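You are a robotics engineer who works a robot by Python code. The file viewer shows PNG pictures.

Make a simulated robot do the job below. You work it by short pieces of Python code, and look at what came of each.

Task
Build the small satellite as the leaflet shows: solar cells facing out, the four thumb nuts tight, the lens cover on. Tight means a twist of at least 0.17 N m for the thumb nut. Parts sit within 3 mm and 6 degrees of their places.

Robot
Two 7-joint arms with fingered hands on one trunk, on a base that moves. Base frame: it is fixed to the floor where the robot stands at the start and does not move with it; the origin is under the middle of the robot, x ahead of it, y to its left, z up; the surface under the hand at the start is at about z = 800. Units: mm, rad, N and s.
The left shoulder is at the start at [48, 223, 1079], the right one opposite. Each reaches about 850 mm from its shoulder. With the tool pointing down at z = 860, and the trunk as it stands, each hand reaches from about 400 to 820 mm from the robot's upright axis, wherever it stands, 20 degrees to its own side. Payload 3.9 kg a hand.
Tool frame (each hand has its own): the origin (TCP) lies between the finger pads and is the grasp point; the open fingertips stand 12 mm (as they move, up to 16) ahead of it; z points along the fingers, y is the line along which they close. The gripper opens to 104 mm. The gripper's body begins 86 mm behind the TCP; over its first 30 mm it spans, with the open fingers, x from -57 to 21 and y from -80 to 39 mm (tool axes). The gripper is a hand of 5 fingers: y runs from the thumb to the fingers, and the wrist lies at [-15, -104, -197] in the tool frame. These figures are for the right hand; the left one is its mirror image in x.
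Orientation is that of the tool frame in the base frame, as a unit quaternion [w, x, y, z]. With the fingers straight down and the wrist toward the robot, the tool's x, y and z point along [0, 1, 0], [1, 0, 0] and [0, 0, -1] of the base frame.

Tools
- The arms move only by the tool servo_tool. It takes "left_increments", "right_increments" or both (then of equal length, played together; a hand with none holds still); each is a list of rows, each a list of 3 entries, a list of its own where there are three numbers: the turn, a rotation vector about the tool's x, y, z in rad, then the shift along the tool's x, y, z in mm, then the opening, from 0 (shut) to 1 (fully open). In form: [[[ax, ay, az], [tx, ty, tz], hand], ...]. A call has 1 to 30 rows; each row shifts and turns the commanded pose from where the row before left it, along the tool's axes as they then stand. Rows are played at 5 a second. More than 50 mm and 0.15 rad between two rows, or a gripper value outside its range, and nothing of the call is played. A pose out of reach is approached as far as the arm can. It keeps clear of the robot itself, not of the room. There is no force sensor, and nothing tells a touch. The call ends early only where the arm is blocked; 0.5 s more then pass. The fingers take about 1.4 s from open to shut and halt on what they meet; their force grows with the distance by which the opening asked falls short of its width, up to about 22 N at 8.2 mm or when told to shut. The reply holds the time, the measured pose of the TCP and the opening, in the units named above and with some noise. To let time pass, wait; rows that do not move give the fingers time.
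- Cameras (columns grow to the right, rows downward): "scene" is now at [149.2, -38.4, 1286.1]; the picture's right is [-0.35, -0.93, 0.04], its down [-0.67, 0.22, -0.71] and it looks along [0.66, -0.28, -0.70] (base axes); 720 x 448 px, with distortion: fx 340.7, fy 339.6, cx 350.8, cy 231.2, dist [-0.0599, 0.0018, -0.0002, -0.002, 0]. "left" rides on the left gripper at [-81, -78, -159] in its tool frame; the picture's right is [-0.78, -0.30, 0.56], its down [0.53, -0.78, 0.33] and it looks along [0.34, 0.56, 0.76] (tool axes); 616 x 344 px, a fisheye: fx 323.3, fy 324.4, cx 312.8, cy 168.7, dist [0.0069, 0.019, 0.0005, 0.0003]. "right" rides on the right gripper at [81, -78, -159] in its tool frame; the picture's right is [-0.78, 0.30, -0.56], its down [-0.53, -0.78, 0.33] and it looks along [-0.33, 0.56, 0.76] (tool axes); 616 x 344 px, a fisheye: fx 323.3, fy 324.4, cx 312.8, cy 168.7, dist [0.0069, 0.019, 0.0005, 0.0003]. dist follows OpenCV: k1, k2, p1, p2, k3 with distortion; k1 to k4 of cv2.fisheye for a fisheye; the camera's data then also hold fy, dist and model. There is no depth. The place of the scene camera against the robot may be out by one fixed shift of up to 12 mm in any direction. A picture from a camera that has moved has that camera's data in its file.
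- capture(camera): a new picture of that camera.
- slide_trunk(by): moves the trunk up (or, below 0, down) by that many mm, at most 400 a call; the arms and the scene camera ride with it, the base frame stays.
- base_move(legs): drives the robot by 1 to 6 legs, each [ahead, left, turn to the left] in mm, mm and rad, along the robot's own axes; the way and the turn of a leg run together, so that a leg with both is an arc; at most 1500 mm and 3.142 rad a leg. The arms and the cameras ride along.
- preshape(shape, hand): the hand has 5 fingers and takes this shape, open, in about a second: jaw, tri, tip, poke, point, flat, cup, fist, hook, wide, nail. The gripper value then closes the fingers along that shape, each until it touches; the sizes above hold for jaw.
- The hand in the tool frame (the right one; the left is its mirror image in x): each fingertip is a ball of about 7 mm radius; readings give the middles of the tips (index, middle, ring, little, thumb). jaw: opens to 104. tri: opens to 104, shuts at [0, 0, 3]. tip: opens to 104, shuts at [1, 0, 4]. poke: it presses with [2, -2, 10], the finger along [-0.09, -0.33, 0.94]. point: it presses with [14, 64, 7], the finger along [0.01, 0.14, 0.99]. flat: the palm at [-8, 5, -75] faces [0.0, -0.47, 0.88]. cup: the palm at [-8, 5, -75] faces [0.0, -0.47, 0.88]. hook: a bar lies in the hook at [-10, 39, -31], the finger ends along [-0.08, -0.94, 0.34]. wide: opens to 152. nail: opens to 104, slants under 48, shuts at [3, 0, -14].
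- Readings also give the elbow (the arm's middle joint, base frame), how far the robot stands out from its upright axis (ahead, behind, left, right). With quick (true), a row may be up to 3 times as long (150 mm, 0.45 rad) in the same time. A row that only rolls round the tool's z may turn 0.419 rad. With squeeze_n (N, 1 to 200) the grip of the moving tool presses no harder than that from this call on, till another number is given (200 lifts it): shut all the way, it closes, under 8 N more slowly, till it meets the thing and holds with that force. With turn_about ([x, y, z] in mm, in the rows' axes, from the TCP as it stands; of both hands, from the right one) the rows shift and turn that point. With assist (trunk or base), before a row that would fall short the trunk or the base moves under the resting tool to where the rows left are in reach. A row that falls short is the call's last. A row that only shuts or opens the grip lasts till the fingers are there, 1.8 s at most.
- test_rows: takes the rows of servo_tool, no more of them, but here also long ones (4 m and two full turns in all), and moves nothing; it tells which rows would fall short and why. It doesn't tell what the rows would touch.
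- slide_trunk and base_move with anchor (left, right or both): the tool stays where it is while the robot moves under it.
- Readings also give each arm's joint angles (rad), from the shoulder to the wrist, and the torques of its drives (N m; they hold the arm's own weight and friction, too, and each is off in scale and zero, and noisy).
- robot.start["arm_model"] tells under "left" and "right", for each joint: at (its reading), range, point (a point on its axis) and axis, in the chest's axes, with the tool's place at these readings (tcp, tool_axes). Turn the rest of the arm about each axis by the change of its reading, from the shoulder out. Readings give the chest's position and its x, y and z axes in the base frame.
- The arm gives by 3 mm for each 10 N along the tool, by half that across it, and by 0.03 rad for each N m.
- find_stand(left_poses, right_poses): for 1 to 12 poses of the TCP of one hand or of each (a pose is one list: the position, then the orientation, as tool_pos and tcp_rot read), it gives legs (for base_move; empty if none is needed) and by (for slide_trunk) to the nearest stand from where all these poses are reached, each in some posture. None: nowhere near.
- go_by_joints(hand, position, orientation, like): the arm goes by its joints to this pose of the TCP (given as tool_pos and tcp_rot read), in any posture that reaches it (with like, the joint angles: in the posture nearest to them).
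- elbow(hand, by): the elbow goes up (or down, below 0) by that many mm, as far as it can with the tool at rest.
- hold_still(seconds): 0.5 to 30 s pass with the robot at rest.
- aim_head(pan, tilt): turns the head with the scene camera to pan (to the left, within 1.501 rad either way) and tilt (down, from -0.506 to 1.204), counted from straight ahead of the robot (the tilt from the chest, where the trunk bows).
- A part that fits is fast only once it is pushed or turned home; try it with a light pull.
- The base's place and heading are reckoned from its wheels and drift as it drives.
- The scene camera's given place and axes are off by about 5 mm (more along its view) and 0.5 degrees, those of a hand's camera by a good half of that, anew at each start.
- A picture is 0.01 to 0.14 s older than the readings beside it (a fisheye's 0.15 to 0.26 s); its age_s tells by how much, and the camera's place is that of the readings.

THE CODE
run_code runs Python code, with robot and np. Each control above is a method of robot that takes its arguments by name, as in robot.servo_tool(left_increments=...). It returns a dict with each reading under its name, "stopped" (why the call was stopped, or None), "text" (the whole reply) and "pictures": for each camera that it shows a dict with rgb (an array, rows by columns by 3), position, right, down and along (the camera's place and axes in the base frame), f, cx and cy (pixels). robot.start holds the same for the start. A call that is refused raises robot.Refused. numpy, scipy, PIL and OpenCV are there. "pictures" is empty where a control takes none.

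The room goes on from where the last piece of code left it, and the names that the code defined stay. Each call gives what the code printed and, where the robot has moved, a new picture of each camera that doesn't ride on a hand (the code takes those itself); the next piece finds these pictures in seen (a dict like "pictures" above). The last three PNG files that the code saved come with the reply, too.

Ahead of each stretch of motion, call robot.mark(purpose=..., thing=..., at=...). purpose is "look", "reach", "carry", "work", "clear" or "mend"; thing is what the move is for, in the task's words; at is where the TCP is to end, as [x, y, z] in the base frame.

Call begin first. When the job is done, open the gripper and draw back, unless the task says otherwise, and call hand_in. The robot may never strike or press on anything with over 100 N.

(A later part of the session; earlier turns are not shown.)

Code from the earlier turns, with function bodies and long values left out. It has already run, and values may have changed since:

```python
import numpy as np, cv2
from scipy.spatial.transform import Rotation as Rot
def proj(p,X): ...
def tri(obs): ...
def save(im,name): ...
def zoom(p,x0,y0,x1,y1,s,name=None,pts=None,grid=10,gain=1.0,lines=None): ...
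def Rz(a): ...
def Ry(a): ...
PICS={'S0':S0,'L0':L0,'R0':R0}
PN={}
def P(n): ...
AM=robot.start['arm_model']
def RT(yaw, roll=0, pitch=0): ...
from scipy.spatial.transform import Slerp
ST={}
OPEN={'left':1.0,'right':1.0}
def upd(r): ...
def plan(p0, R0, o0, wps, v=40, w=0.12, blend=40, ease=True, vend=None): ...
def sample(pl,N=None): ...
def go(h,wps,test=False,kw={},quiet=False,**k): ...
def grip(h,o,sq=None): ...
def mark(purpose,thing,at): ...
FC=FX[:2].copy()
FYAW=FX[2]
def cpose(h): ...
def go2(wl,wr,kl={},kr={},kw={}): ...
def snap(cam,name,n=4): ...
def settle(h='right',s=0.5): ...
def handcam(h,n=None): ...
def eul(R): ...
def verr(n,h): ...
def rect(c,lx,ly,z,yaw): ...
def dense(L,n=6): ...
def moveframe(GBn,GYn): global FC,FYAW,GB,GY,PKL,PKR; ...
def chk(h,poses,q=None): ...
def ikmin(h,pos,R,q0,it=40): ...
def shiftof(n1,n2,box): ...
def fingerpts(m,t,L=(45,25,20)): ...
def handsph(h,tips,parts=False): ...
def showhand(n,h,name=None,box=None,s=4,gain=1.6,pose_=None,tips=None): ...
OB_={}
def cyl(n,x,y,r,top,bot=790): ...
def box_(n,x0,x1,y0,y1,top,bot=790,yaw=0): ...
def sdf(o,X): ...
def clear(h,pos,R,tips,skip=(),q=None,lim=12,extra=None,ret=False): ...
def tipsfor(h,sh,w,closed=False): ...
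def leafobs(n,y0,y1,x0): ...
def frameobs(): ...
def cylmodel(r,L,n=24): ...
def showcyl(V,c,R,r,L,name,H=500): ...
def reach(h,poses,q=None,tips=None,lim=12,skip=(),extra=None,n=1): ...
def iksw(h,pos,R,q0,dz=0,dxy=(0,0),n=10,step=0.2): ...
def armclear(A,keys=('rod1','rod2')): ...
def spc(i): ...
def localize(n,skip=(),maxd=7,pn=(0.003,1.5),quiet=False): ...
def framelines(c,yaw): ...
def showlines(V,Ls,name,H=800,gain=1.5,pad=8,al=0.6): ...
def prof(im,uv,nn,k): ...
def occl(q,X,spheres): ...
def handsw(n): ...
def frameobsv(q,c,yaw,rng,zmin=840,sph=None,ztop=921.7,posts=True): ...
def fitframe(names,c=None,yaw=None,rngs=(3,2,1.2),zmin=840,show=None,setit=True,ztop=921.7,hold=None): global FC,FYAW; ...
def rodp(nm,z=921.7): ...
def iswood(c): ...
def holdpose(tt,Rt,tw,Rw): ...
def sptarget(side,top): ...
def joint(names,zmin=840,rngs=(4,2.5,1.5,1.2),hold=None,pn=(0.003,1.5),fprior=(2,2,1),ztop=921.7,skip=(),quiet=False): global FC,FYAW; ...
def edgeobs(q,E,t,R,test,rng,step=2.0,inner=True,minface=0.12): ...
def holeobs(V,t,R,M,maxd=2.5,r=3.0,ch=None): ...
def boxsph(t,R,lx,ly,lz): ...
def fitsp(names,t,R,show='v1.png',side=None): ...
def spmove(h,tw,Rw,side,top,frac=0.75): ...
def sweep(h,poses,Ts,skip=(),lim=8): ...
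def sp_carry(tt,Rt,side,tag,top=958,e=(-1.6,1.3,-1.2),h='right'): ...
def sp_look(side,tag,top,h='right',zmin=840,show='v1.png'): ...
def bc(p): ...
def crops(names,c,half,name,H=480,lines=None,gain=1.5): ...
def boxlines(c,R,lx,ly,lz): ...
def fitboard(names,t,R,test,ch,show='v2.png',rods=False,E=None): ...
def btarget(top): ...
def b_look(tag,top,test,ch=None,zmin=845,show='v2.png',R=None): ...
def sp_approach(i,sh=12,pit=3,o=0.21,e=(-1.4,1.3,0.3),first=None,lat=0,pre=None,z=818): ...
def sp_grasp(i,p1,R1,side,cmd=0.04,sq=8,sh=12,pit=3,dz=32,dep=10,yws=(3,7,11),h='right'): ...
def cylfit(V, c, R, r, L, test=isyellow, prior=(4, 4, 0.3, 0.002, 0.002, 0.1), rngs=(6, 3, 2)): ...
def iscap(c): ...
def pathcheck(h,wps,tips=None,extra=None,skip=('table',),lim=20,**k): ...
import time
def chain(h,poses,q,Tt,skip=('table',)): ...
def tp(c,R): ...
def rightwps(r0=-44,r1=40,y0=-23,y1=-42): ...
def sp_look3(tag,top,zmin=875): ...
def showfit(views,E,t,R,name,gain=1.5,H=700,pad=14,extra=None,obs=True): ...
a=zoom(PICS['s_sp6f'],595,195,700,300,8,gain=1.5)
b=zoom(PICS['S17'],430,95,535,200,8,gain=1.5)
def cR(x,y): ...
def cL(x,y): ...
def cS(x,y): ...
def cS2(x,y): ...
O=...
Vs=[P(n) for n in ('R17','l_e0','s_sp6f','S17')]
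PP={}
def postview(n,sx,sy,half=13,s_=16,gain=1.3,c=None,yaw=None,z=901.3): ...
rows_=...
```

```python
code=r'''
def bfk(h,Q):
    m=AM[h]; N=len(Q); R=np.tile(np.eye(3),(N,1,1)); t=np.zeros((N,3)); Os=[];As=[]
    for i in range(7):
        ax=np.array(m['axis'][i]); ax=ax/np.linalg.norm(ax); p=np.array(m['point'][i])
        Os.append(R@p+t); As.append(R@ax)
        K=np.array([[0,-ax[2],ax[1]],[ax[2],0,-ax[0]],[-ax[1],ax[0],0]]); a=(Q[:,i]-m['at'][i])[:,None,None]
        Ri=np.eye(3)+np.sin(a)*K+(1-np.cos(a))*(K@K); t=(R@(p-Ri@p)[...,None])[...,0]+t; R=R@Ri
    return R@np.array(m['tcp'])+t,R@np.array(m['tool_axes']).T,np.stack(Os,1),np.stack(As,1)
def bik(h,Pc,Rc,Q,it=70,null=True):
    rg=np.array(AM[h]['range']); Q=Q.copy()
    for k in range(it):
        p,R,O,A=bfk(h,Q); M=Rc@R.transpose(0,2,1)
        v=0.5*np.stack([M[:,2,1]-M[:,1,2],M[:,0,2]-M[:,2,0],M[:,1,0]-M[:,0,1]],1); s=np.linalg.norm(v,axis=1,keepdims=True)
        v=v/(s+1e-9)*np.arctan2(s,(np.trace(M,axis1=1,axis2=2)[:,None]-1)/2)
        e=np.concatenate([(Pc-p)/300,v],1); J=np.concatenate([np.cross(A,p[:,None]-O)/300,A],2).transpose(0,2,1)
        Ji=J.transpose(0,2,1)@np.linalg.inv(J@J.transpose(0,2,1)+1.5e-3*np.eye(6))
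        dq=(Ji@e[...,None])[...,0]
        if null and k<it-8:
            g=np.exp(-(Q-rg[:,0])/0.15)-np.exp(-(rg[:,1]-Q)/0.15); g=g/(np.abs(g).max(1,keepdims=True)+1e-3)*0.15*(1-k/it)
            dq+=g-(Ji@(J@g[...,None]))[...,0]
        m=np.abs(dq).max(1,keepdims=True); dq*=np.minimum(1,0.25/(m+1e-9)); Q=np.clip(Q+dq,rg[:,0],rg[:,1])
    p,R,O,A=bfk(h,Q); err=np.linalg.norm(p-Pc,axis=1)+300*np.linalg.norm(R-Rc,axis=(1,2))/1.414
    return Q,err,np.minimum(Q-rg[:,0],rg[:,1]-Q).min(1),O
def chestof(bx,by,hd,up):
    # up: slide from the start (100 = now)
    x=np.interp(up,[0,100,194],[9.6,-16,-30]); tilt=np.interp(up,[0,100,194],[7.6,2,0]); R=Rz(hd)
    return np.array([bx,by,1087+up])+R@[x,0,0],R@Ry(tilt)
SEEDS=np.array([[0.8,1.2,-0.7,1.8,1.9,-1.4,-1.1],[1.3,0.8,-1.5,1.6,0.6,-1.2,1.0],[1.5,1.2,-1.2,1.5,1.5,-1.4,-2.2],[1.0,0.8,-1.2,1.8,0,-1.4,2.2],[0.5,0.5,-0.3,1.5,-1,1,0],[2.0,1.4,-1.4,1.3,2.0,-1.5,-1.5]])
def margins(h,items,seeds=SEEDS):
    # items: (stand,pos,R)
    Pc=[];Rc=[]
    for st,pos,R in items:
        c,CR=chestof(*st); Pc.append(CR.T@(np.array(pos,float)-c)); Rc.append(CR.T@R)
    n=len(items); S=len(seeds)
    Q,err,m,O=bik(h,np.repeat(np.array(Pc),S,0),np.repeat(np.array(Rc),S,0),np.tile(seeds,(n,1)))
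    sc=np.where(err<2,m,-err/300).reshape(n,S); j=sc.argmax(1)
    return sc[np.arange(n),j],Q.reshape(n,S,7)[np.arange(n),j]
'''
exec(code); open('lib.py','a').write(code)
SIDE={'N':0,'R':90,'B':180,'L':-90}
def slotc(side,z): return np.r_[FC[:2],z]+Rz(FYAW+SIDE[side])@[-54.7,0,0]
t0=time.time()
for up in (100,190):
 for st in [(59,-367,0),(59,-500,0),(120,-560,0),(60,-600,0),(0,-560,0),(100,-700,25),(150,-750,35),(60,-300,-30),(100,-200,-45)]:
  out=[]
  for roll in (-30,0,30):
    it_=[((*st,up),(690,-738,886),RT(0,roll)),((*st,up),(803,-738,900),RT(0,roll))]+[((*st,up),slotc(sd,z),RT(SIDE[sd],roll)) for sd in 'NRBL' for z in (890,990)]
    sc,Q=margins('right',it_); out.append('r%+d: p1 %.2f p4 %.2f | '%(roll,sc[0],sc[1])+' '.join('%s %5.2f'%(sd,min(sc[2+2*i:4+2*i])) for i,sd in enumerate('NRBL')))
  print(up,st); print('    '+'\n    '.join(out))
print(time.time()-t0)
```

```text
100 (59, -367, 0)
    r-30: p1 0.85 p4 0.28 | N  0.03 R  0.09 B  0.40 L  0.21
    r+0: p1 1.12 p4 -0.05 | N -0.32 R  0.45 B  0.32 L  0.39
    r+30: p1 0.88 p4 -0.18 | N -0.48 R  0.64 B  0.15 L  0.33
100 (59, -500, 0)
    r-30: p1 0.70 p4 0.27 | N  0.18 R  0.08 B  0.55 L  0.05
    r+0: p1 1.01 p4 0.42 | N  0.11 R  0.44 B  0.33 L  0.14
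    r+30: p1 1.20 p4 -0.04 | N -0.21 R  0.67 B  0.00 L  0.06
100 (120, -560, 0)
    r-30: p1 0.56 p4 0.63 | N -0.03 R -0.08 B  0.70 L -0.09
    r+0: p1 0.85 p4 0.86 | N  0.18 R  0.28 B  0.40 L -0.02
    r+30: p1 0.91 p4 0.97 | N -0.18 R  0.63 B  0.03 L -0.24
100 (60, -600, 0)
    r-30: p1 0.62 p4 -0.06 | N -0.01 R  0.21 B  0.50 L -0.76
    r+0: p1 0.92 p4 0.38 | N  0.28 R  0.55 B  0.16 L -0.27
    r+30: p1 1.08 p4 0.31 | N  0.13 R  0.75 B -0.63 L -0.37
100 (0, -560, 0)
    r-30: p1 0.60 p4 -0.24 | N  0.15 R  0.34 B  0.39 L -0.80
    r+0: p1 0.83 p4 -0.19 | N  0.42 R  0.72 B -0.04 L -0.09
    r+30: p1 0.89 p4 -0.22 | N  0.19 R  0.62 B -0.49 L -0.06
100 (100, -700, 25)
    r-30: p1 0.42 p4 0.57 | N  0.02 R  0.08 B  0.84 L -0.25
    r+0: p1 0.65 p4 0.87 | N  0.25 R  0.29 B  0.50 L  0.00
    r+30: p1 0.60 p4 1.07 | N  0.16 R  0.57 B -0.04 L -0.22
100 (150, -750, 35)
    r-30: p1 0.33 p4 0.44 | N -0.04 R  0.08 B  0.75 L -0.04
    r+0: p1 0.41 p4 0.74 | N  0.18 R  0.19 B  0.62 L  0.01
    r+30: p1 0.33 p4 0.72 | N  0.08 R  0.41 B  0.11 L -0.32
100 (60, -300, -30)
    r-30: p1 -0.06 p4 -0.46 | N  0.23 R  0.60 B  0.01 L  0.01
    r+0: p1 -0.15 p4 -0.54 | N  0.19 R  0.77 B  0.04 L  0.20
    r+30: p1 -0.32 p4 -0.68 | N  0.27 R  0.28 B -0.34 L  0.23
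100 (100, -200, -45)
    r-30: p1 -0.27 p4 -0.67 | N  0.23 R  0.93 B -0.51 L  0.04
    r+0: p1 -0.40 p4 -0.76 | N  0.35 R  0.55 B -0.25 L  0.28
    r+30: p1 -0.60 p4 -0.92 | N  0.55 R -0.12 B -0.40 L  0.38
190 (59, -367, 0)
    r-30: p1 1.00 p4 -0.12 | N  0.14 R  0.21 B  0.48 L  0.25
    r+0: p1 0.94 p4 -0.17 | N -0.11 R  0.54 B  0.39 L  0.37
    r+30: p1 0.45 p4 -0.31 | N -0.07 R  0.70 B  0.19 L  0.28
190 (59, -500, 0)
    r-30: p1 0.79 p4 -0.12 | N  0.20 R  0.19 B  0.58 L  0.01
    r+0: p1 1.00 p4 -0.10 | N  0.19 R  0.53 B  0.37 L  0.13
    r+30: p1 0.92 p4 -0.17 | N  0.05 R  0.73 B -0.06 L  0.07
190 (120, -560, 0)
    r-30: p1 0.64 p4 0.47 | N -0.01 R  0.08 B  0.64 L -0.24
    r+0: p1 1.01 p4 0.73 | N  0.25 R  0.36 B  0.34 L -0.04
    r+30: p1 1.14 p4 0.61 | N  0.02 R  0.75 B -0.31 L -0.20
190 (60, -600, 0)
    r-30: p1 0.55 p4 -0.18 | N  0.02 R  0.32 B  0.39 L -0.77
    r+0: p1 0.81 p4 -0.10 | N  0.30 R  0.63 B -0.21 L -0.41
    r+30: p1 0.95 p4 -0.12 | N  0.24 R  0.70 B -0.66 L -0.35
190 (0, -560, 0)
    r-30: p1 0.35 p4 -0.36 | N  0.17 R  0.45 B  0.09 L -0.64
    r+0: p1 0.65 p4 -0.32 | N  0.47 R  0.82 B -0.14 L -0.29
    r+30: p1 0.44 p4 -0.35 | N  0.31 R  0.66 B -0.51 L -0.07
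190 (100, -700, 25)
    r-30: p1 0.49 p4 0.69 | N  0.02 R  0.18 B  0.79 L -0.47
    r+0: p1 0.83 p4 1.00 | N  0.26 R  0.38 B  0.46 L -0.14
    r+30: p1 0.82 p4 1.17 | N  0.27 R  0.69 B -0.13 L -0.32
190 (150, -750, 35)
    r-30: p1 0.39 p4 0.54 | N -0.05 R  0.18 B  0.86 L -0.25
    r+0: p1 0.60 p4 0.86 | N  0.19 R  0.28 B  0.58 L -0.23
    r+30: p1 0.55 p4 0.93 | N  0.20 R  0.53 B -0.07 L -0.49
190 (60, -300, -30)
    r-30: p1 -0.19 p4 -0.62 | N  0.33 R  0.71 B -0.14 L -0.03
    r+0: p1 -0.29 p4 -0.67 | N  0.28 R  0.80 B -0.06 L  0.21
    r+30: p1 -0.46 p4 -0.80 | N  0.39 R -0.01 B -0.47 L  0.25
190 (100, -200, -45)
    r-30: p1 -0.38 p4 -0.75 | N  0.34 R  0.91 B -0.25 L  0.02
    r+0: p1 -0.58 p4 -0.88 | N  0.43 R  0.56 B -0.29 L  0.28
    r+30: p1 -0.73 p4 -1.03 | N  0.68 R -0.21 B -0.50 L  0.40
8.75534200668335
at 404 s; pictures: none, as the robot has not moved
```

```python
PX=[690.8,733.0,762.6,803.0]; PY=-738.6; PTOP=896.3
for i,x in enumerate(PX): box_('panel%d'%(i+1),x-2.5,x+2.5,PY-49,PY+49,PTOP)
box_('rack',678,816,-785,-692,827)
box_('topplate',489,609,-724,-604,820); cyl('lens',549,-664,12,835)
def track(h,wps,q,p,R,tips=None,skip=('table',),lim=25,extra=None,verbose=True,**k):
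    rows=sample(plan(np.array(p,float),R,0.2,wps,**k)); rg=np.array(AM[h]['range']); d={}; mm=(9,0); ee=0; T=tips or tipsfor(h,'tri',10); els=[]
    for a,t,o in rows:
        p=p+R@np.array(t); R=R@Rot.from_rotvec(a).as_matrix(); q,e,el=ikmin(h,p,R,q,it=15); m=np.minimum(q-rg[:,0],rg[:,1]-q); mm=min(mm,(round(float(m.min()),2),int(m.argmin())+1)); ee=max(ee,e); els.append(el)
        for v,k_,n in clear(h,p,R,T,skip=skip,q=q,lim=lim,extra=extra): d[k_]=min(d.get(k_,(99,'')),(v,n))
    if verbose: print(len(rows),'rows; margin',mm,'err %.1f'%ee,'elbow',np.round(el),'q',q,d)
    return q,p,R
q0=np.array(ST['right_joint angles']); p0,R0=cpose('right')
for sd,i in (('L',0),('B',0),('R',0),('L',1),('B',1),('R',2)):
  for roll in (0,):
    print(sd,i+1,roll); Rp=RT(0,roll); pp=np.array([PX[i],PY,886.])
    q,p,R=track('right',[(np.array([600,-720,985.]),RT(30,roll)),(pp+[0,0,45],Rp),(pp,Rp)],q0,p0,R0,skip=['table']+['panel%d'%(j+1) for j in range(i+1)],w=0.145)
    Rs=RT(SIDE[sd],roll); mid=RT(SIDE[sd]/2,roll)
    q,p,R=track('right',[(pp+[0,0,45],Rp),(pp+[-60,0,105],Rp),((pp+slotc(sd,886))/2+[0,0,130],mid),(slotc(sd,1020),Rs),(slotc(sd,990),Rs)],q,p,R,skip=['table']+['panel%d'%(j+1) for j in range(i+1)],w=0.145)
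    q,p,R=track('right',[(slotc(sd,890),Rs)],q,p,R,lim=15)
```

```text
L 1 0
14 rows; margin (0.6, 6) err 0.0 elbow [ 290. -811. 1064.] q [ 1.03  0.79 -0.88  1.21  0.93 -1.04  0.29] {'panel2': (4.0, 'middle')}
17 rows; margin (0.01, 6) err 66.7 elbow [ 386. -625. 1297.] q [ 1.98  0.17 -1.94  1.88  1.86 -1.83  2.99] {'panel2': (9.8, 'middle')}
5 rows; margin (0.01, 7) err 5.6 elbow [ 372. -532. 1323.] q [ 2.09 -0.13 -2.41  1.83  1.99 -1.3   2.99] {'spL': (-12.9, 'indextip'), 'rodNL': (-3.2, 'ring'), 'rodFL': (14.8, 'index'), 'board': (6.1, 'indextip'), 'shield': (10.2, 'middle')}
B 1 0
14 rows; margin (0.6, 6) err 0.0 elbow [ 290. -811. 1064.] q [ 1.03  0.79 -0.88  1.21  0.93 -1.04  0.29] {'panel2': (4.0, 'middle')}
28 rows; margin (0.01, 6) err 1.9 elbow [ 382. -718. 1173.] q [ 1.56  0.47 -1.5   1.41  2.08 -1.98 -2.07] {'panel2': (9.9, 'middle')}
5 rows; margin (0.04, 6) err 0.0 elbow [ 379. -712. 1126.] q [ 1.41  0.45 -1.57  1.36  1.94 -1.84 -2.18] {'rodFL': (-3.2, 'ring'), 'spL': (9.8, 'middle'), 'spR': (11.1, 'index'), 'rodFR': (14.8, 'index'), 'board': (6.1, 'indextip'), 'shield': (8.8, 'middletip')}
R 1 0
14 rows; margin (0.6, 6) err 0.0 elbow [ 290. -811. 1064.] q [ 1.03  0.79 -0.88  1.21  0.93 -1.04  0.29] {'panel2': (4.0, 'middle')}
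17 rows; margin (0.46, 4) err 0.0 elbow [ 231. -863. 1087.] q [ 0.95  1.04 -0.75  2.06  1.8  -1.42 -0.67] {'panel2': (9.8, 'middle')}
5 rows; margin (0.46, 4) err 0.0 elbow [ 208. -862. 1056.] q [ 0.75  1.03 -0.83  2.01  1.65 -1.24 -0.83] {'spR': (-12.9, 'indextip'), 'rodFR': (-3.2, 'ring'), 'rodNR': (14.8, 'index'), 'board': (6.1, 'indextip'), 'shield': (9.9, 'middle')}
L 2 0
14 rows; margin (0.6, 6) err 0.0 elbow [ 327. -774. 1073.] q [ 1.14  0.65 -0.89  0.93  0.96 -1.    0.16] {'panel3': (-7.5, 'middle')}
17 rows; margin (0.01, 6) err 70.1 elbow [ 388. -627. 1292.] q [ 1.96  0.18 -1.92  1.88  1.85 -1.85  2.99] {'panel3': (1.9, 'middletip')}
5 rows; margin (0.01, 7) err 6.0 elbow [ 377. -542. 1315.] q [ 2.06 -0.1  -2.38  1.83  1.96 -1.34  2.99] {'spL': (-12.9, 'indextip'), 'rodNL': (-3.2, 'ring'), 'rodFL': (14.8, 'index'), 'board': (6.1, 'indextip'), 'shield': (10.2, 'middle')}
B 2 0
14 rows; margin (0.6, 6) err 0.0 elbow [ 327. -774. 1073.] q [ 1.14  0.65 -0.89  0.93  0.96 -1.    0.16] {'panel3': (-7.5, 'middle')}
28 rows; margin (0.01, 6) err 2.1 elbow [ 382. -718. 1174.] q [ 1.57  0.47 -1.5   1.41  2.09 -1.97 -2.07] {'panel3': (2.1, 'middletip')}
5 rows; margin (0.05, 6) err 0.0 elbow [ 379. -712. 1127.] q [ 1.41  0.45 -1.58  1.36  1.94 -1.84 -2.18] {'rodFL': (-3.2, 'ring'), 'spL': (9.8, 'middle'), 'spR': (11.1, 'index'), 'rodFR': (14.8, 'index'), 'board': (6.1, 'indextip'), 'shield': (8.8, 'middletip')}
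R 3 0
15 rows; margin (0.59, 6) err 0.0 elbow [ 356. -739. 1089.] q [ 1.23  0.52 -0.89  0.65  0.99 -0.94  0.02] {'panel4': (2.3, 'middle')}
17 rows; margin (0.46, 4) err 0.0 elbow [ 231. -863. 1086.] q [ 0.95  1.03 -0.75  2.06  1.8  -1.42 -0.67] {'panel4': (8.5, 'middle')}
5 rows; margin (0.46, 4) err 0.0 elbow [ 208. -862. 1056.] q [ 0.74  1.03 -0.83  2.01  1.65 -1.24 -0.83] {'spR': (-12.9, 'indextip'), 'rodFR': (-3.2, 'ring'), 'rodNR': (14.8, 'index'), 'board': (6.1, 'indextip'), 'shield': (9.9, 'middle')}
at 404 s; pictures: none, as the robot has not moved
```

```python
import contextlib
@contextlib.contextmanager
def stand(bx,by,hd=0,up=100):
    old=(ST['chest position'],ST['chest axes']); c,CR=chestof(bx,by,hd,up); ST['chest position']=c.tolist(); ST['chest axes']=CR.T.tolist()
    try: yield
    finally: ST['chest position'],ST['chest axes']=old
for st in [(60,-640,0),(100,-640,0),(100,-700,0),(140,-680,0),(100,-600,-10),(100,-660,-10),(100,-700,10)]:
  for up in (100,160):
    S_=(*st,up); o=''
    for h,sds in (('left','LBN'),('right','RBN')):
        it_=[(S_,(x,PY,890),RT(0)) for x in PX]+[(S_,slotc(sd,z),RT(SIDE[sd])) for sd in sds for z in (905,990)]
        sc,Q=margins(h,it_); o+=h+' picks '+' '.join('%5.2f'%v for v in sc[:4])+' | '+' '.join('%s %5.2f'%(sd,min(sc[4+2*i:6+2*i])) for i,sd in enumerate(sds))+'    '
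    print(S_,o)
```

```text
(60, -640, 0, 100) left picks  0.23 -0.15 -0.22 -0.30 | L  0.44 B  0.32 N -0.31    right picks  0.82  0.72  0.62  0.10 | R  0.62 B -0.06 N  0.21    
(60, -640, 0, 160) left picks  0.14 -0.19 -0.27 -0.35 | L  0.49 B  0.37 N -0.20    right picks  0.77  0.64  0.51 -0.08 | R  0.67 B -0.40 N  0.22    
(100, -640, 0, 100) left picks  0.33  0.23  0.08 -0.22 | L  0.29 B  0.38 N -0.57    right picks  0.85  0.82  0.75  0.62 | R  0.48 B  0.12 N  0.13    
(100, -640, 0, 160) left picks  0.28  0.12 -0.09 -0.27 | L  0.34 B  0.43 N -0.40    right picks  0.85  0.76  0.68  0.51 | R  0.53 B  0.05 N  0.15    
(100, -700, 0, 100) left picks  0.51  0.43  0.35 -0.01 | L  0.36 B  0.33 N -0.71    right picks  0.75  0.67  0.60  0.45 | R  0.60 B -0.44 N  0.00    
(100, -700, 0, 160) left picks  0.47  0.37  0.25 -0.09 | L  0.41 B  0.39 N -0.62    right picks  0.70  0.61  0.52  0.30 | R  0.60 B -0.65 N  0.02    
(140, -680, 0, 100) left picks  0.51  0.45  0.39  0.27 | L  0.20 B  0.39 N -0.95    right picks  0.78  0.80  0.74  0.65 | R  0.45 B  0.04 N -0.06    
(140, -680, 0, 160) left picks  0.48  0.40  0.33  0.14 | L  0.24 B  0.45 N -0.86    right picks  0.82  0.75  0.69  0.58 | R  0.50 B -0.05 N -0.02    
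(100, -600, -10, 100) left picks  0.45  0.38  0.29 -0.05 | L  0.13 B  0.43 N -0.62    right picks  0.75  0.64  0.54  0.32 | R  0.54 B  0.01 N  0.15    
(100, -600, -10, 160) left picks  0.40  0.30  0.12 -0.12 | L  0.18 B  0.48 N -0.51    right picks  0.70  0.58  0.45 -0.06 | R  0.59 B -0.17 N  0.16    
(100, -660, -10, 100) left picks  0.64  0.58  0.52  0.39 | L  0.18 B  0.36 N -0.88    right picks  0.60  0.50  0.40 -0.01 | R  0.54 B -0.61 N -0.02    
(100, -660, -10, 160) left picks  0.60  0.52  0.44 -0.01 | L  0.23 B  0.43 N -0.67    right picks  0.56  0.44  0.30 -0.10 | R  0.54 B -0.61 N  0.02    
(100, -700, 10, 100) left picks  0.27  0.13 -0.27 -0.26 | L  0.50 B  0.31 N -0.42    right picks  0.78  0.84  0.88  0.78 | R  0.49 B  0.15 N  0.10    
(100, -700, 10, 160) left picks  0.21  0.01 -0.10 -0.27 | L  0.55 B  0.36 N -0.32    right picks  0.84  0.88  0.81  0.70 | R  0.54 B  0.07 N  0.12
at 404 s; pictures: none, as the robot has not moved
```

```python
qL0=np.array(ST['left_joint angles']); qR0=np.array(ST['right_joint angles'])
def trial(h,i,sd,q,p,R,roll=0,yaw=None):
    yaw=SIDE[sd] if yaw is None else yaw; sk=['table']+['panel%d'%(j+1) for j in range(i+1)]
    print(h,'panel',i+1,'->',sd); Rp=RT(0,roll); pp=np.array([PX[i],PY,886.])
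    q,p,R=track(h,[((p+pp)/2*[1,1,0]+[0,0,990],None if False else Slerp([0,1],Rot.from_matrix([R,Rp]))(0.6).as_matrix()),(pp+[0,0,45],Rp),(pp,Rp)],q,p,R,skip=sk,w=0.145)
    Rs=RT(yaw,roll); mid=RT(yaw*0.55,roll)
    q,p,R=track(h,[(pp+[0,0,45],Rp),(pp+[-70,10,100],RT(yaw*0.1,roll)),((pp+slotc(sd,886))/2+[0,0,125],mid),(slotc(sd,1012),Rs),(slotc(sd,990),Rs)],q,p,R,skip=sk,w=0.145)
    q,p,R=track(h,[(slotc(sd,912),Rs)],q,p,R,lim=15)
    return track(h,[(slotc(sd,960),Rs)],q,p,R,verbose=False)
for st in [(100,-645,0,100),(80,-660,0,100)]:
  print('=====',st)
  with stand(*st):
    off=np.array([st[0]-59.4,st[1]+367.2,0])
    s1=trial('left',0,'L',qL0,cpose('left')[0]+off,cpose('left')[1])
    s2=trial('left',1,'B',*s1,yaw=-180)
    s3=trial('right',2,'R',qR0,cpose('right')[0]+off,cpose('right')[1])
    s4=trial('right',3,'N',*s3)
```

```text
===== (100, -645, 0, 100)
left panel 1 -> L
14 rows; margin (0.34, 2) err 0.0 elbow [ 439. -458. 1101.] q [ 1.35 -0.06 -1.5   1.07  0.7  -1.27  1.23] {'panel2': (4.0, 'middle')}
16 rows; margin (0.3, 4) err 0.0 elbow [ 237. -113. 1148.] q [ 1.26  1.26 -1.15  2.22  1.93 -1.19 -0.69] {'panel2': (9.7, 'middle')}
4 rows; margin (0.3, 4) err 0.0 elbow [ 233. -115. 1128.] q [ 1.1   1.25 -1.26  2.19  1.79 -1.03 -0.79] {'spL': (-0.1, 'indextip'), 'rodNL': (14.4, 'index'), 'rodFL': (14.9, 'middle')}
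left panel 2 -> B
15 rows; margin (0.24, 2) err 0.0 elbow [ 434. -491. 1104.] q [ 1.35 -0.16 -1.43  0.78  0.71 -1.16  1.06] {'panel3': (-7.5, 'middle')}
25 rows; margin (0.01, 6) err 1.5 elbow [ 411. -265. 1149.] q [ 1.48  0.55 -1.38  1.62  2.08 -1.98 -1.92] {'panel3': (2.4, 'middletip')}
4 rows; margin (0.04, 6) err 0.0 elbow [ 405. -266. 1112.] q [ 1.36  0.55 -1.44  1.6   1.93 -1.89 -2.01] {'spL': (13.0, 'indextip'), 'spR': (13.6, 'middletip'), 'rodFL': (14.4, 'index'), 'rodFR': (14.9, 'middle')}
right panel 3 -> R
14 rows; margin (0.6, 6) err 0.0 elbow [ 418. -933. 1054.] q [ 1.16  0.26 -1.05  1.11  0.59 -1.21  0.75] {'panel4': (2.3, 'middle')}
16 rows; margin (0.5, 4) err 0.0 elbow [ 416. -930. 1049.] q [ 1.15  0.25 -1.08  2.01  1.28 -1.42  0.01] {'panel4': (8.3, 'middle')}
4 rows; margin (0.5, 4) err 0.0 elbow [ 390. -944. 1009.] q [ 1.    0.3  -1.19  1.99  1.14 -1.29 -0.08] {'spR': (-0.1, 'indextip'), 'rodFR': (14.4, 'middle'), 'rodNR': (14.9, 'index')}
right panel 4 -> N
15 rows; margin (0.51, 4) err 0.0 elbow [ 431. -894. 1074.] q [ 1.23  0.14 -1.02  0.81  0.61 -1.09  0.62] {}
17 rows; margin (0.01, 6) err 5.6 elbow [ 435. -763. 1181.] q [ 1.6  -0.26 -1.55  2.01  1.04 -1.98  2.14] {}
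4 rows; margin (0.04, 6) err 0.0 elbow [ 432. -763. 1144.] q [ 1.49 -0.26 -1.76  1.98  0.9  -1.87  2.2 ] {'spR': (12.6, 'middletip'), 'spL': (14.0, 'indextip'), 'rodNR': (14.4, 'middle'), 'rodNL': (14.9, 'index')}
===== (80, -660, 0, 100)
left panel 1 -> L
14 rows; margin (0.35, 2) err 0.0 elbow [ 420. -470. 1104.] q [ 1.36 -0.05 -1.49  1.01  0.72 -1.22  1.17] {'panel2': (4.0, 'middle')}
16 rows; margin (0.36, 2) err 0.0 elbow [ 220. -129. 1147.] q [ 1.26  1.25 -1.15  2.13  1.96 -1.22 -0.76] {'panel2': (9.7, 'middle')}
4 rows; margin (0.38, 4) err 0.0 elbow [ 216. -131. 1127.] q [ 1.11  1.24 -1.24  2.1   1.84 -1.07 -0.87] {'spL': (-0.1, 'indextip'), 'rodNL': (14.4, 'index'), 'rodFL': (14.9, 'middle')}
left panel 2 -> B
15 rows; margin (0.23, 2) err 0.0 elbow [ 414. -510. 1109.] q [ 1.36 -0.17 -1.42  0.68  0.74 -1.1   0.99] {'panel3': (-7.5, 'middle')}
25 rows; margin (0.01, 6) err 1.9 elbow [ 391. -277. 1164.] q [ 1.54  0.56 -1.45  1.54  2.09 -1.98 -2.02] {'panel3': (2.4, 'middletip')}
4 rows; margin (0.04, 6) err 0.0 elbow [ 388. -280. 1128.] q [ 1.42  0.55 -1.52  1.52  1.96 -1.88 -2.11] {'spL': (13.0, 'indextip'), 'spR': (13.6, 'middletip'), 'rodFL': (14.4, 'index'), 'rodFR': (14.9, 'middle')}
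right panel 3 -> R
15 rows; margin (0.58, 2) err 0.0 elbow [ 407. -920. 1065.] q [ 1.21  0.17 -1.06  0.95  0.59 -1.16  0.71] {'panel4': (2.3, 'middle')}
16 rows; margin (0.57, 6) err 0.0 elbow [ 401. -931. 1053.] q [ 1.16  0.21 -1.09  1.91  1.28 -1.41 -0.04] {'panel4': (8.3, 'middle')}
4 rows; margin (0.6, 4) err 0.0 elbow [ 377. -943. 1013.] q [ 1.03  0.25 -1.18  1.89  1.16 -1.29 -0.13] {'spR': (-0.1, 'indextip'), 'rodFR': (14.4, 'middle'), 'rodNR': (14.9, 'index')}
right panel 4 -> N
15 rows; margin (0.41, 2) err 0.0 elbow [ 419. -867. 1095.] q [ 1.3   0.01 -1.02  0.54  0.64 -1.    0.54] {}
17 rows; margin (0.01, 6) err 5.8 elbow [ 414. -776. 1167.] q [ 1.55 -0.26 -1.53  1.92  0.97 -1.98  2.04] {}
4 rows; margin (0.04, 6) err 0.0 elbow [ 411. -778. 1129.] q [ 1.44 -0.26 -1.72  1.89  0.84 -1.87  2.1 ] {'spR': (12.6, 'middletip'), 'spL': (14.0, 'indextip'), 'rodNR': (14.4, 'middle'), 'rodNL': (14.9, 'index')}
at 404 s; pictures: none, as the robot has not moved
```

```python
def longtest(h,wps,N=30):
    p,R=cpose(h); rows=sample(plan(p,R,OPEN[h],wps,ease=False),N); print(robot.test_rows(**{h+'_increments':rows})['text'][:600])
for roll in (0,-12,-24):
    Rp=RT(0,roll,3); pp=np.array([PX[0],PY,891.]); Rs=RT(180,roll,3)
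    w1=[(np.array([600,-720,985.]),RT(30,roll,3)),(pp+[0,0,45],Rp),(pp,Rp)]
    w2=[(pp+[0,0,45],Rp),(pp+[-70,10,100],RT(25,roll,3)),((pp+slotc('B',891))/2+[-20,0,125],RT(100,roll,3)),(slotc('B',1012),Rs),(slotc('B',988),Rs)]
    print('roll',roll)
    s_=track('right',w1,qR0,*cpose('right'),skip=['table','panel1','rack'],w=0.145); s_=track('right',w2,*s_,skip=['table','panel1'],w=0.145); track('right',[(slotc('B',900),Rs)],*s_,lim=15)
    longtest('right',w1+w2+[(slotc('B',900),Rs)])
```

```text
roll 0
14 rows; margin (0.59, 6) err 0.0 elbow [ 300. -805. 1071.] q [ 1.08  0.77 -0.89  1.15  0.96 -1.1   0.26] {'panel2': (5.0, 'middle')}
25 rows; margin (0.01, 6) err 1.4 elbow [ 379. -723. 1162.] q [ 1.52  0.48 -1.42  1.46  2.01 -1.98 -2.04] {'panel2': (12.8, 'middle')}
4 rows; margin (0.04, 6) err 0.0 elbow [ 374. -720. 1121.] q [ 1.39  0.47 -1.49  1.43  1.88 -1.86 -2.13] {'spL': (10.8, 'middletip'), 'spR': (12.3, 'indextip'), 'rodFL': (4.5, 'ring'), 'rodFR': (14.9, 'index')}
every row is in reach
right fingertips at the last pose, as now bent (base frame): [[456.0, -509.0, 895.0], [456.0, -491.0, 895.0], [476.0, -475.0, 955.0], [477.0, -463.0, 962.0], [489.0, -500.0, 898.0]]
roll -12
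14 rows; margin (0.6, 6) err 0.0 elbow [ 307. -793. 1064.] q [ 1.07  0.72 -0.9   1.22  0.71 -1.2   0.32] {'panel2': (5.6, 'middle')}
25 rows; margin (0.01, 6) err 1.2 elbow [ 363. -744. 1125.] q [ 1.37  0.55 -1.2   1.5   1.98 -1.98 -2.12] {'panel2': (13.5, 'index')}
4 rows; margin (0.04, 6) err 0.0 elbow [ 353. -743. 1086.] q [ 1.24  0.55 -1.27  1.46  1.85 -1.87 -2.24] {'rodFR': (11.4, 'index'), 'spL': (10.8, 'middletip'), 'spR': (10.4, 'index'), 'rodFL': (12.3, 'ring'), 'board': (13.8, 'indextip')}
every row is in reach
right fingertips at the last pose, as now bent (base frame): [[455.0, -509.0, 893.0], [455.0, -491.0, 897.0], [476.0, -488.0, 959.0], [477.0, -478.0, 968.0], [489.0, -500.0, 898.0]]
roll -24
15 rows; margin (0.6, 6) err 0.0 elbow [ 316. -776. 1053.] q [ 1.05  0.66 -0.91  1.26  0.48 -1.3   0.34] {'panel2': (5.2, 'index')}
25 rows; margin (0.01, 6) err 0.5 elbow [ 345. -757. 1089.] q [ 1.22  0.59 -0.98  1.51  1.97 -1.98 -2.22] {'panel2': (11.8, 'index')}
4 rows; margin (0.04, 6) err 0.0 elbow [ 330. -756. 1053.] q [ 1.08  0.59 -1.04  1.47  1.84 -1.88 -2.37] {'rodFR': (7.0, 'index'), 'spL': (10.5, 'middletip'), 'spR': (7.9, 'index'), 'board': (12.4, 'indextip'), 'shield': (13.7, 'indextip')}
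every row is in reach
right fingertips at the last pose, as now bent (base frame): [[455.0, -506.0, 892.0], [455.0, -490.0, 899.0], [476.0, -500.0, 961.0], [477.0, -492.0, 972.0], [489.0, -499.0, 898.0]]
at 404 s; pictures: scene
```

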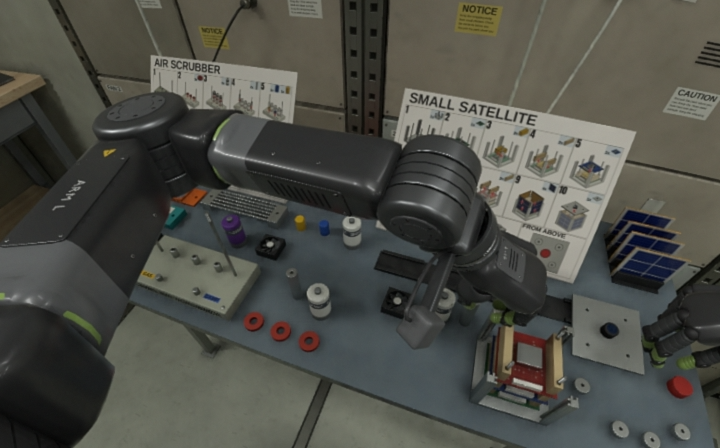

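```python
hcL=handcam('left'); hcR=handcam('right')
def vcam(h,p,R):
    c=hcL if h=='left' else hcR; q=dict(c); q['position']=p+R@c['position']
    for k in('right','down','along'): q[k]=R@c[k]
    return q
def wsph(h,p,R,T,nocam=False):
    S,N=T; m=(N!='cam') if nocam else np.ones(len(N),bool); return np.c_[S[m,:3]@R.T+p,S[m,3]]
def sphdist(A,B): return (np.linalg.norm(A[:,None,:3]-B[None,:,:3],axis=2)-A[:,None,3]-B[None,:,3]).min()
TL=handsph('left',ST['left_fingertips']); TR=tipsfor('right','tri',3)
posts=np.array([np.r_[FC+Rz(FYAW)[:2,:2]@[54*sx,54*sy],z] for sx,sy in((1,1),(1,-1),(-1,-1)) for z in (880,901,925)])
RH=np.vstack([wsph('right',slotc(sd,z),RT(SIDE[sd],-10 if sd=='B' else 0,3),TR) for sd in 'BR' for z in (900,990)])
res=[]
for x in range(400,601,40):
  for y in range(-380,-219,40):
    for z in (920,950,990):
      for yaw in (-120,-100,-80,-60,-40):
        for roll in (-15,0,15):
            p=np.array([x,y,z],float); R=RT(yaw,roll); q=vcam('left',p,R); uv=proj(q,posts)
            if (uv<25).any() or (uv[:,0]>590).any() or (uv[:,1]>320).any(): continue
            sp=wsph('left',p,R,TL,True); sp[:,3]+=5
            if occl(q,posts,sp).any(): continue
            if clear('left',p,R,TL,lim=20): continue
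            d=sphdist(wsph('left',p,R,TL),RH)
            if d<60: continue
            res.append((np.linalg.norm(q['position']-posts[:6].mean(0))+0.5*abs(q['position'][0]-472),x,y,z,yaw,roll,int(d),q['position'].round(),uv[[1,4,7]].round().tolist()))
res.sort(key=lambda r:r[0])
for r in res[:14]: print(r)
```

```text
(np.float64(291.5995843281164), 560, -380, 950, -60, -15, 86, array([ 487., -330., 1127.]), [[464.0, 166.0], [456.0, 64.0], [564.0, 64.0]])
(np.float64(297.34154046001163), 520, -380, 950, -60, -15, 70, array([ 447., -330., 1127.]), [[413.0, 165.0], [415.0, 65.0], [525.0, 63.0]])
(np.float64(317.316140183956), 480, -380, 950, -40, -15, 62, array([ 394., -358., 1127.]), [[391.0, 173.0], [436.0, 75.0], [550.0, 106.0]])
(np.float64(323.16078547135737), 520, -380, 990, -40, -15, 70, array([ 434., -358., 1167.]), [[438.0, 210.0], [475.0, 112.0], [578.0, 146.0]])
(np.float64(324.1836586434255), 560, -380, 990, -60, -15, 73, array([ 487., -330., 1167.]), [[461.0, 187.0], [456.0, 91.0], [555.0, 92.0]])
(np.float64(329.8709676528058), 520, -380, 990, -60, -15, 60, array([ 447., -330., 1167.]), [[416.0, 186.0], [419.0, 92.0], [519.0, 91.0]])
(np.float64(340.1087972583324), 480, -340, 950, -40, -15, 100, array([ 394., -318., 1127.]), [[410.0, 133.0], [448.0, 47.0], [555.0, 74.0]])
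(np.float64(344.14661269680755), 520, -340, 990, -40, -15, 108, array([ 434., -318., 1167.]), [[454.0, 170.0], [484.0, 84.0], [582.0, 113.0]])
(np.float64(347.6993670781734), 560, -340, 990, -60, -15, 111, array([ 487., -290., 1167.]), [[460.0, 148.0], [454.0, 64.0], [546.0, 64.0]])
(np.float64(349.3345592438635), 560, -380, 990, -80, -15, 66, array([ 508., -308., 1167.]), [[429.0, 160.0], [396.0, 79.0], [483.0, 53.0]])
(np.float64(350.5196133674623), 480, -380, 990, -40, -15, 60, array([ 394., -358., 1167.]), [[396.0, 193.0], [438.0, 102.0], [540.0, 132.0]])
(np.float64(353.3537252627731), 520, -340, 990, -60, -15, 98, array([ 447., -290., 1167.]), [[418.0, 147.0], [419.0, 65.0], [513.0, 63.0]])
(np.float64(371.04063116176303), 480, -340, 990, -40, -15, 99, array([ 394., -318., 1167.]), [[414.0, 156.0], [449.0, 75.0], [546.0, 101.0]])
(np.float64(371.9299166093077), 600, -340, 990, -60, -15, 119, array([ 527., -290., 1167.]), [[502.0, 148.0], [489.0, 64.0], [578.0, 65.0]])
at 404 s; pictures: none, as the robot has not moved
```

```python
eR=np.array([-0.5,0.8,-0.7])
Rp=RT(0,-10,3); pp=np.array([PX[0],PY,887.3])-Rp@[0,0,3.4]-eR
wl=[(np.array([535,-372,962.]),RT(-62,-15),0.2,25)]
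wr=[(np.array([480,-690,975.]),RT(70,-3,1),0.17,36),(np.array([620,-730,975.]),RT(20,-9,3),0.15,36),(pp+[0,0,50],Rp,0.14,30),(pp+[0,0,25],Rp,0.14,20)]
pathcheck('left',wl,lim=40); pathcheck('right',wr,lim=30,w=0.145)
mark('reach','solar panel',pp)
upd(robot.aim_head(pan=-0.45,tilt=0.82))
go2(wl,wr,kr=dict(w=0.145)); settle('right')
for c,n in (('right','r_p1a'),('scene','s_p1a'),('left','l_p1a')): snap(c,n)
save(cv2.resize(PICS['r_p1a']['rgb'],None,fx=2,fy=2,interpolation=cv2.INTER_CUBIC).astype(float)*1.2,'v1.png')
save(cv2.resize(PICS['l_p1a']['rgb'],None,fx=2,fy=2,interpolation=cv2.INTER_CUBIC).astype(float)*1.2,'v2.png')
```

```text
8 rows; margin 0.40 err 0.0 end elbow [ 371.   -0. 1124.] q [ 1.39  0.51 -1.37  1.56  1.67 -1.03 -0.04] {}
14 rows; margin 0.60 err 0.0 end elbow [ 309. -797. 1076.] q [ 1.11  0.74 -0.9   1.23  0.78 -1.23  0.31] {'panel1': (12.8, 'indextip', [691.0, -739.0, 916.0]), 'panel2': (19.2, 'indextip', [691.0, -739.0, 916.0])}
left t 409.6 pos [ 535.19 -372.14  962.1 ] ypr [-61.91 -14.99  -0.28] w 22.1 meas-cmd [ 0.19 -0.14  0.1 ] [-0.23 -0.13  0.17] stopped None q [1.384, 0.52, -1.367, 1.573, 1.662, -1.021, -0.033]
right t 409.6 pos [ 692.21 -737.33  915.6 ] ypr [ 0.09 -9.9   2.94] w 13.9 meas-cmd [ 0.73  1.48 -0.74] [ 0.1  -0.06  0.11] stopped None q [1.101, 0.742, -0.888, 1.257, 0.764, -1.234, 0.321]
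right t 410.1 pos [ 692.31 -737.43  915.7 ] ypr [ 0.09 -9.9   2.94] w 13.9 meas-cmd [ 0.83  1.38 -0.64] [ 0.1  -0.06  0.11] stopped None q [1.101, 0.742, -0.888, 1.257, 0.764, -1.234, 0.321]
at 410 s; pictures: scene, v1.png, v2.png
```

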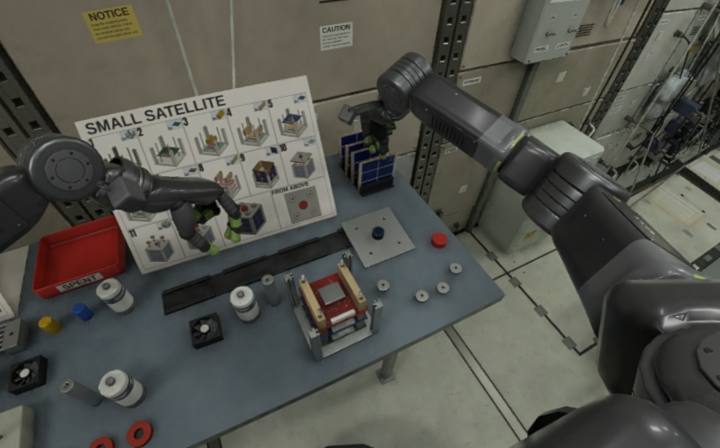

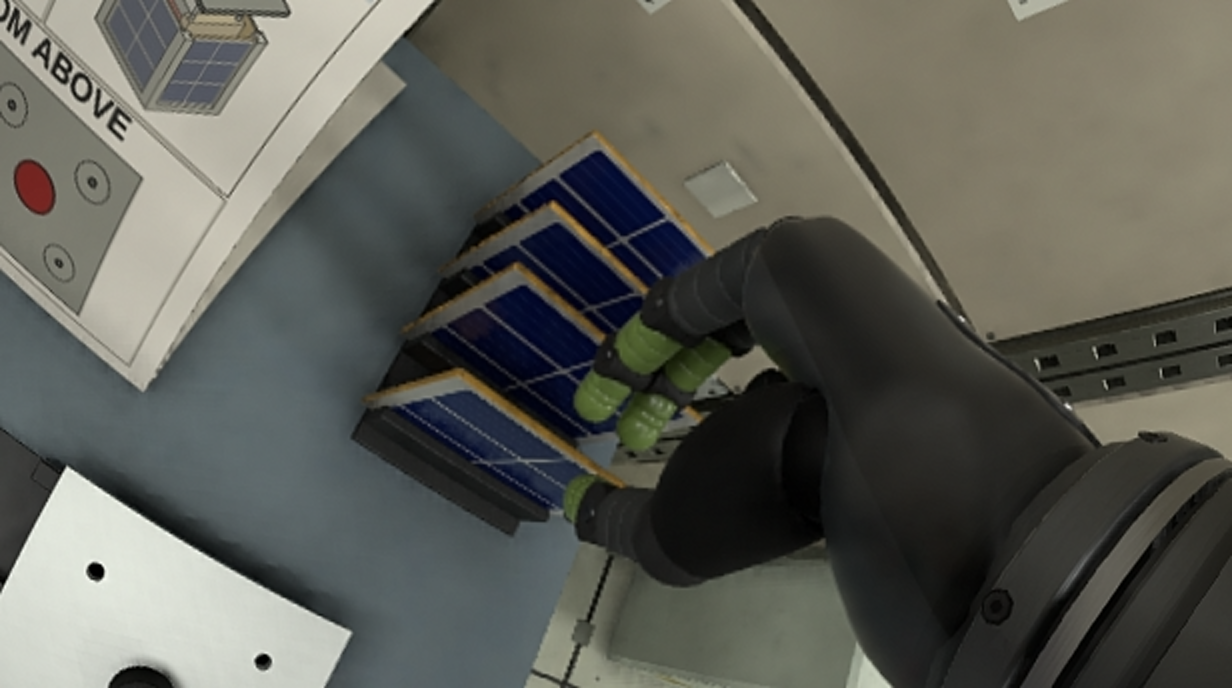

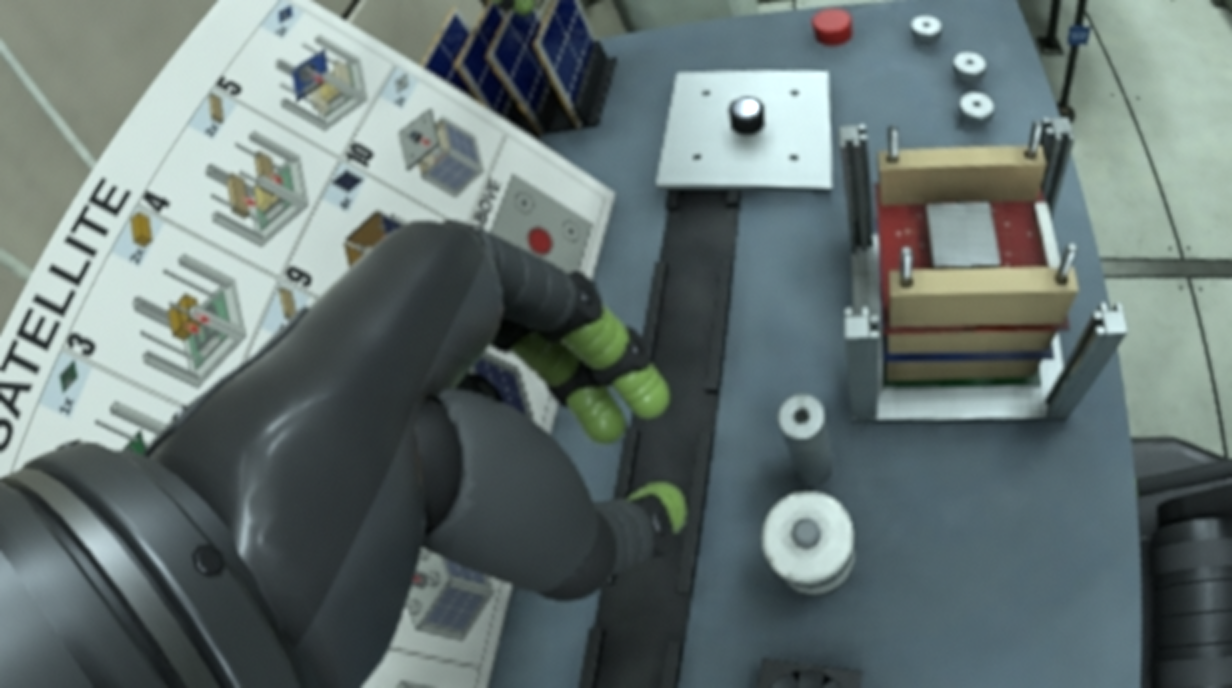

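```python
joint(['s_p1a','l_p1a'],zmin=903); localize('r_p1a'); e_=verr('r_p1a','right')
zoom(PICS['r_p1a'],170,120,330,275,8,'v1.png',gain=1.7,pts=proj(P('r_p1a'),np.array(list(PP.values()))))
a=zoom(PICS['l_p1a'],205,0,315,75,8,gain=1.3,pts=proj(P('l_p1a'),np.array(list(PP.values())))); b=zoom(PICS['s_p1a'],330,125,405,200,8,gain=1.6,pts=proj(P('s_p1a'),np.array(list(PP.values()))))
save(np.hstack([a,b]),'v2.png')
```

```text
frame [ 416.76 -502.98    0.58] [('s_p1a', 116, 11, [-1.3, 0.9, -1.5, 1.0, 0.9, -0.2]), ('l_p1a', 103, 8, [2.8, 1.4, 2.5, -0.9, -0.7, 0.1])]
r_p1a loc 2 med 0.04 [ 0.05 -0.29  0.55  0.32  0.04  0.19] bad set()
vision [ 691.85 -738.43  915.23] [ 0.15 -9.94  2.91] vis-cmd [ 0.37  0.38 -1.11] [ 0.06 -0.09  0.17]
at 410 s; pictures: v1.png, v2.png
```

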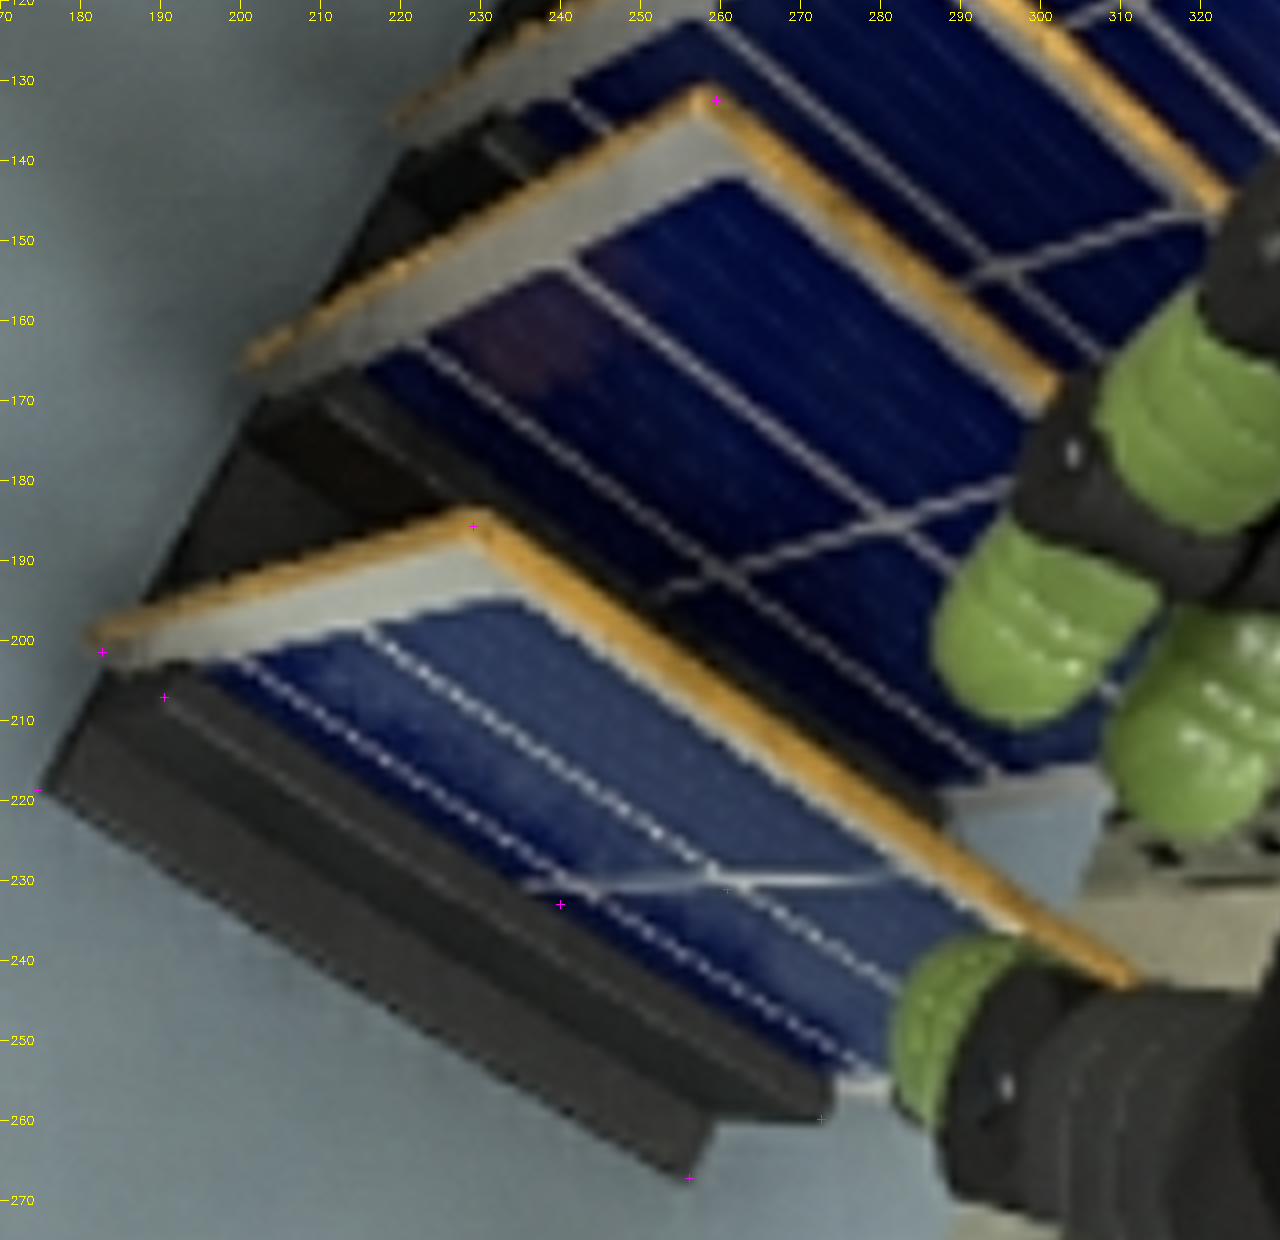

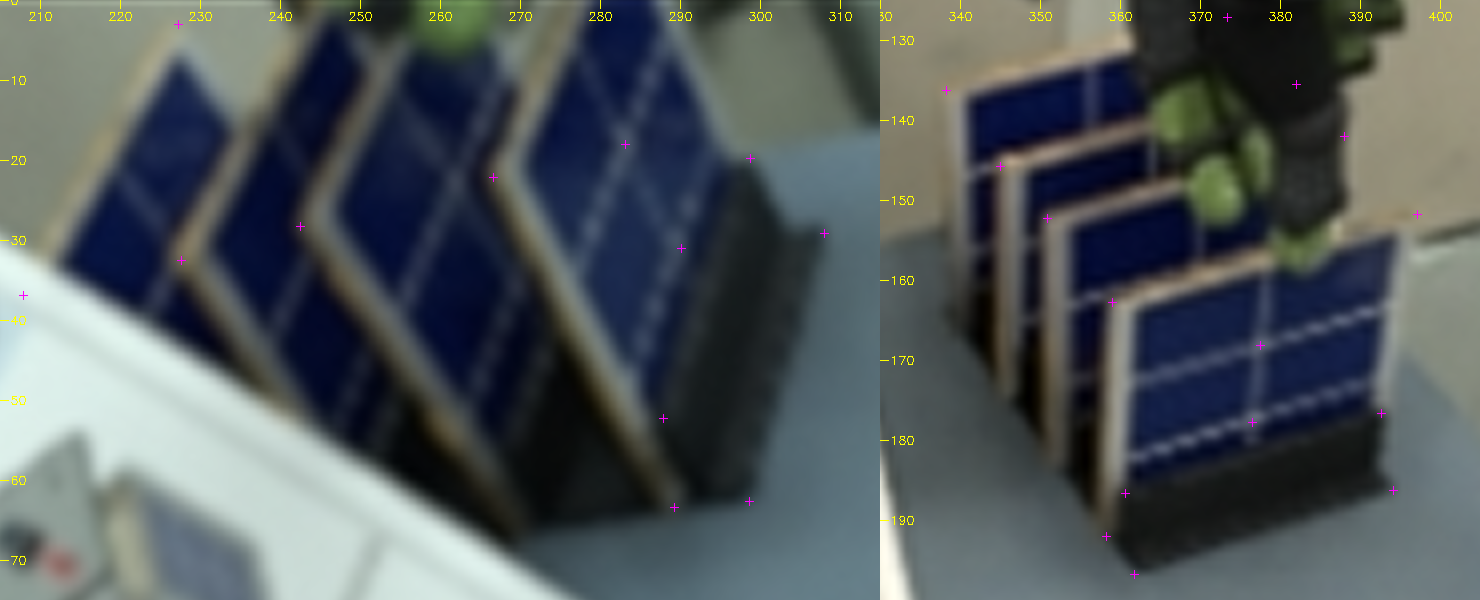

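```python
eR=np.array([0.3,0.5,-1.0]); pp=np.array([PX[0]+0.3,PY,887.3])-Rp@[0,0,3.4]-eR
go('right',[(pp,Rp,0.14,9)],quiet=True)
grip('right',0.0,8)
pg,Rg=cpose('right'); snap('right','r_p1g')
mark('carry','solar panel',slotc('B',900))
go('right',[(pg+[-0.5,0,40],None,None,12)]); print(ST['right_fingertips'])
for c,n in (('right','r_p1b'),('scene','s_p1b'),('left','l_p1b')): snap(c,n)
OB_.pop('panel1')
save(np.hstack([zoom(PICS[n],190,140,350,290,5.3,gain=1.6) for n in ('r_p1g','r_p1b')]),'v1.png')
```

```text
right t 412.7 pos [ 691.81 -738.33  890.9 ] ypr [ 0.09 -9.9   2.94] w 0.0 meas-cmd [ 0.83  0.18 -0.74] [ 0.1  -0.06  0.11] stopped None q [1.063, 0.731, -0.894, 1.234, 0.745, -1.183, 0.326]
[[9.4, 5.8, 4.5], [-9.2, 6.3, 3.7], [-24.4, -8.4, -60.0], [-35.6, -8.2, -66.3], [0.4, -7.6, 2.8]]
right t 414.1 pos [ 691.51 -738.13  931.9 ] ypr [ 0.09 -9.9   2.94] w 0.0 meas-cmd [1.03 0.38 0.26] [ 0.1  -0.06  0.11] stopped None q [1.122, 0.742, -0.873, 1.267, 0.771, -1.269, 0.311]
[[9.5, 5.0, 4.2], [-7.4, 7.6, 4.2], [-24.4, -4.5, -65.3], [-37.3, -5.9, -70.7], [0.4, -7.6, 2.8]]
at 414 s; pictures: scene, v1.png
```

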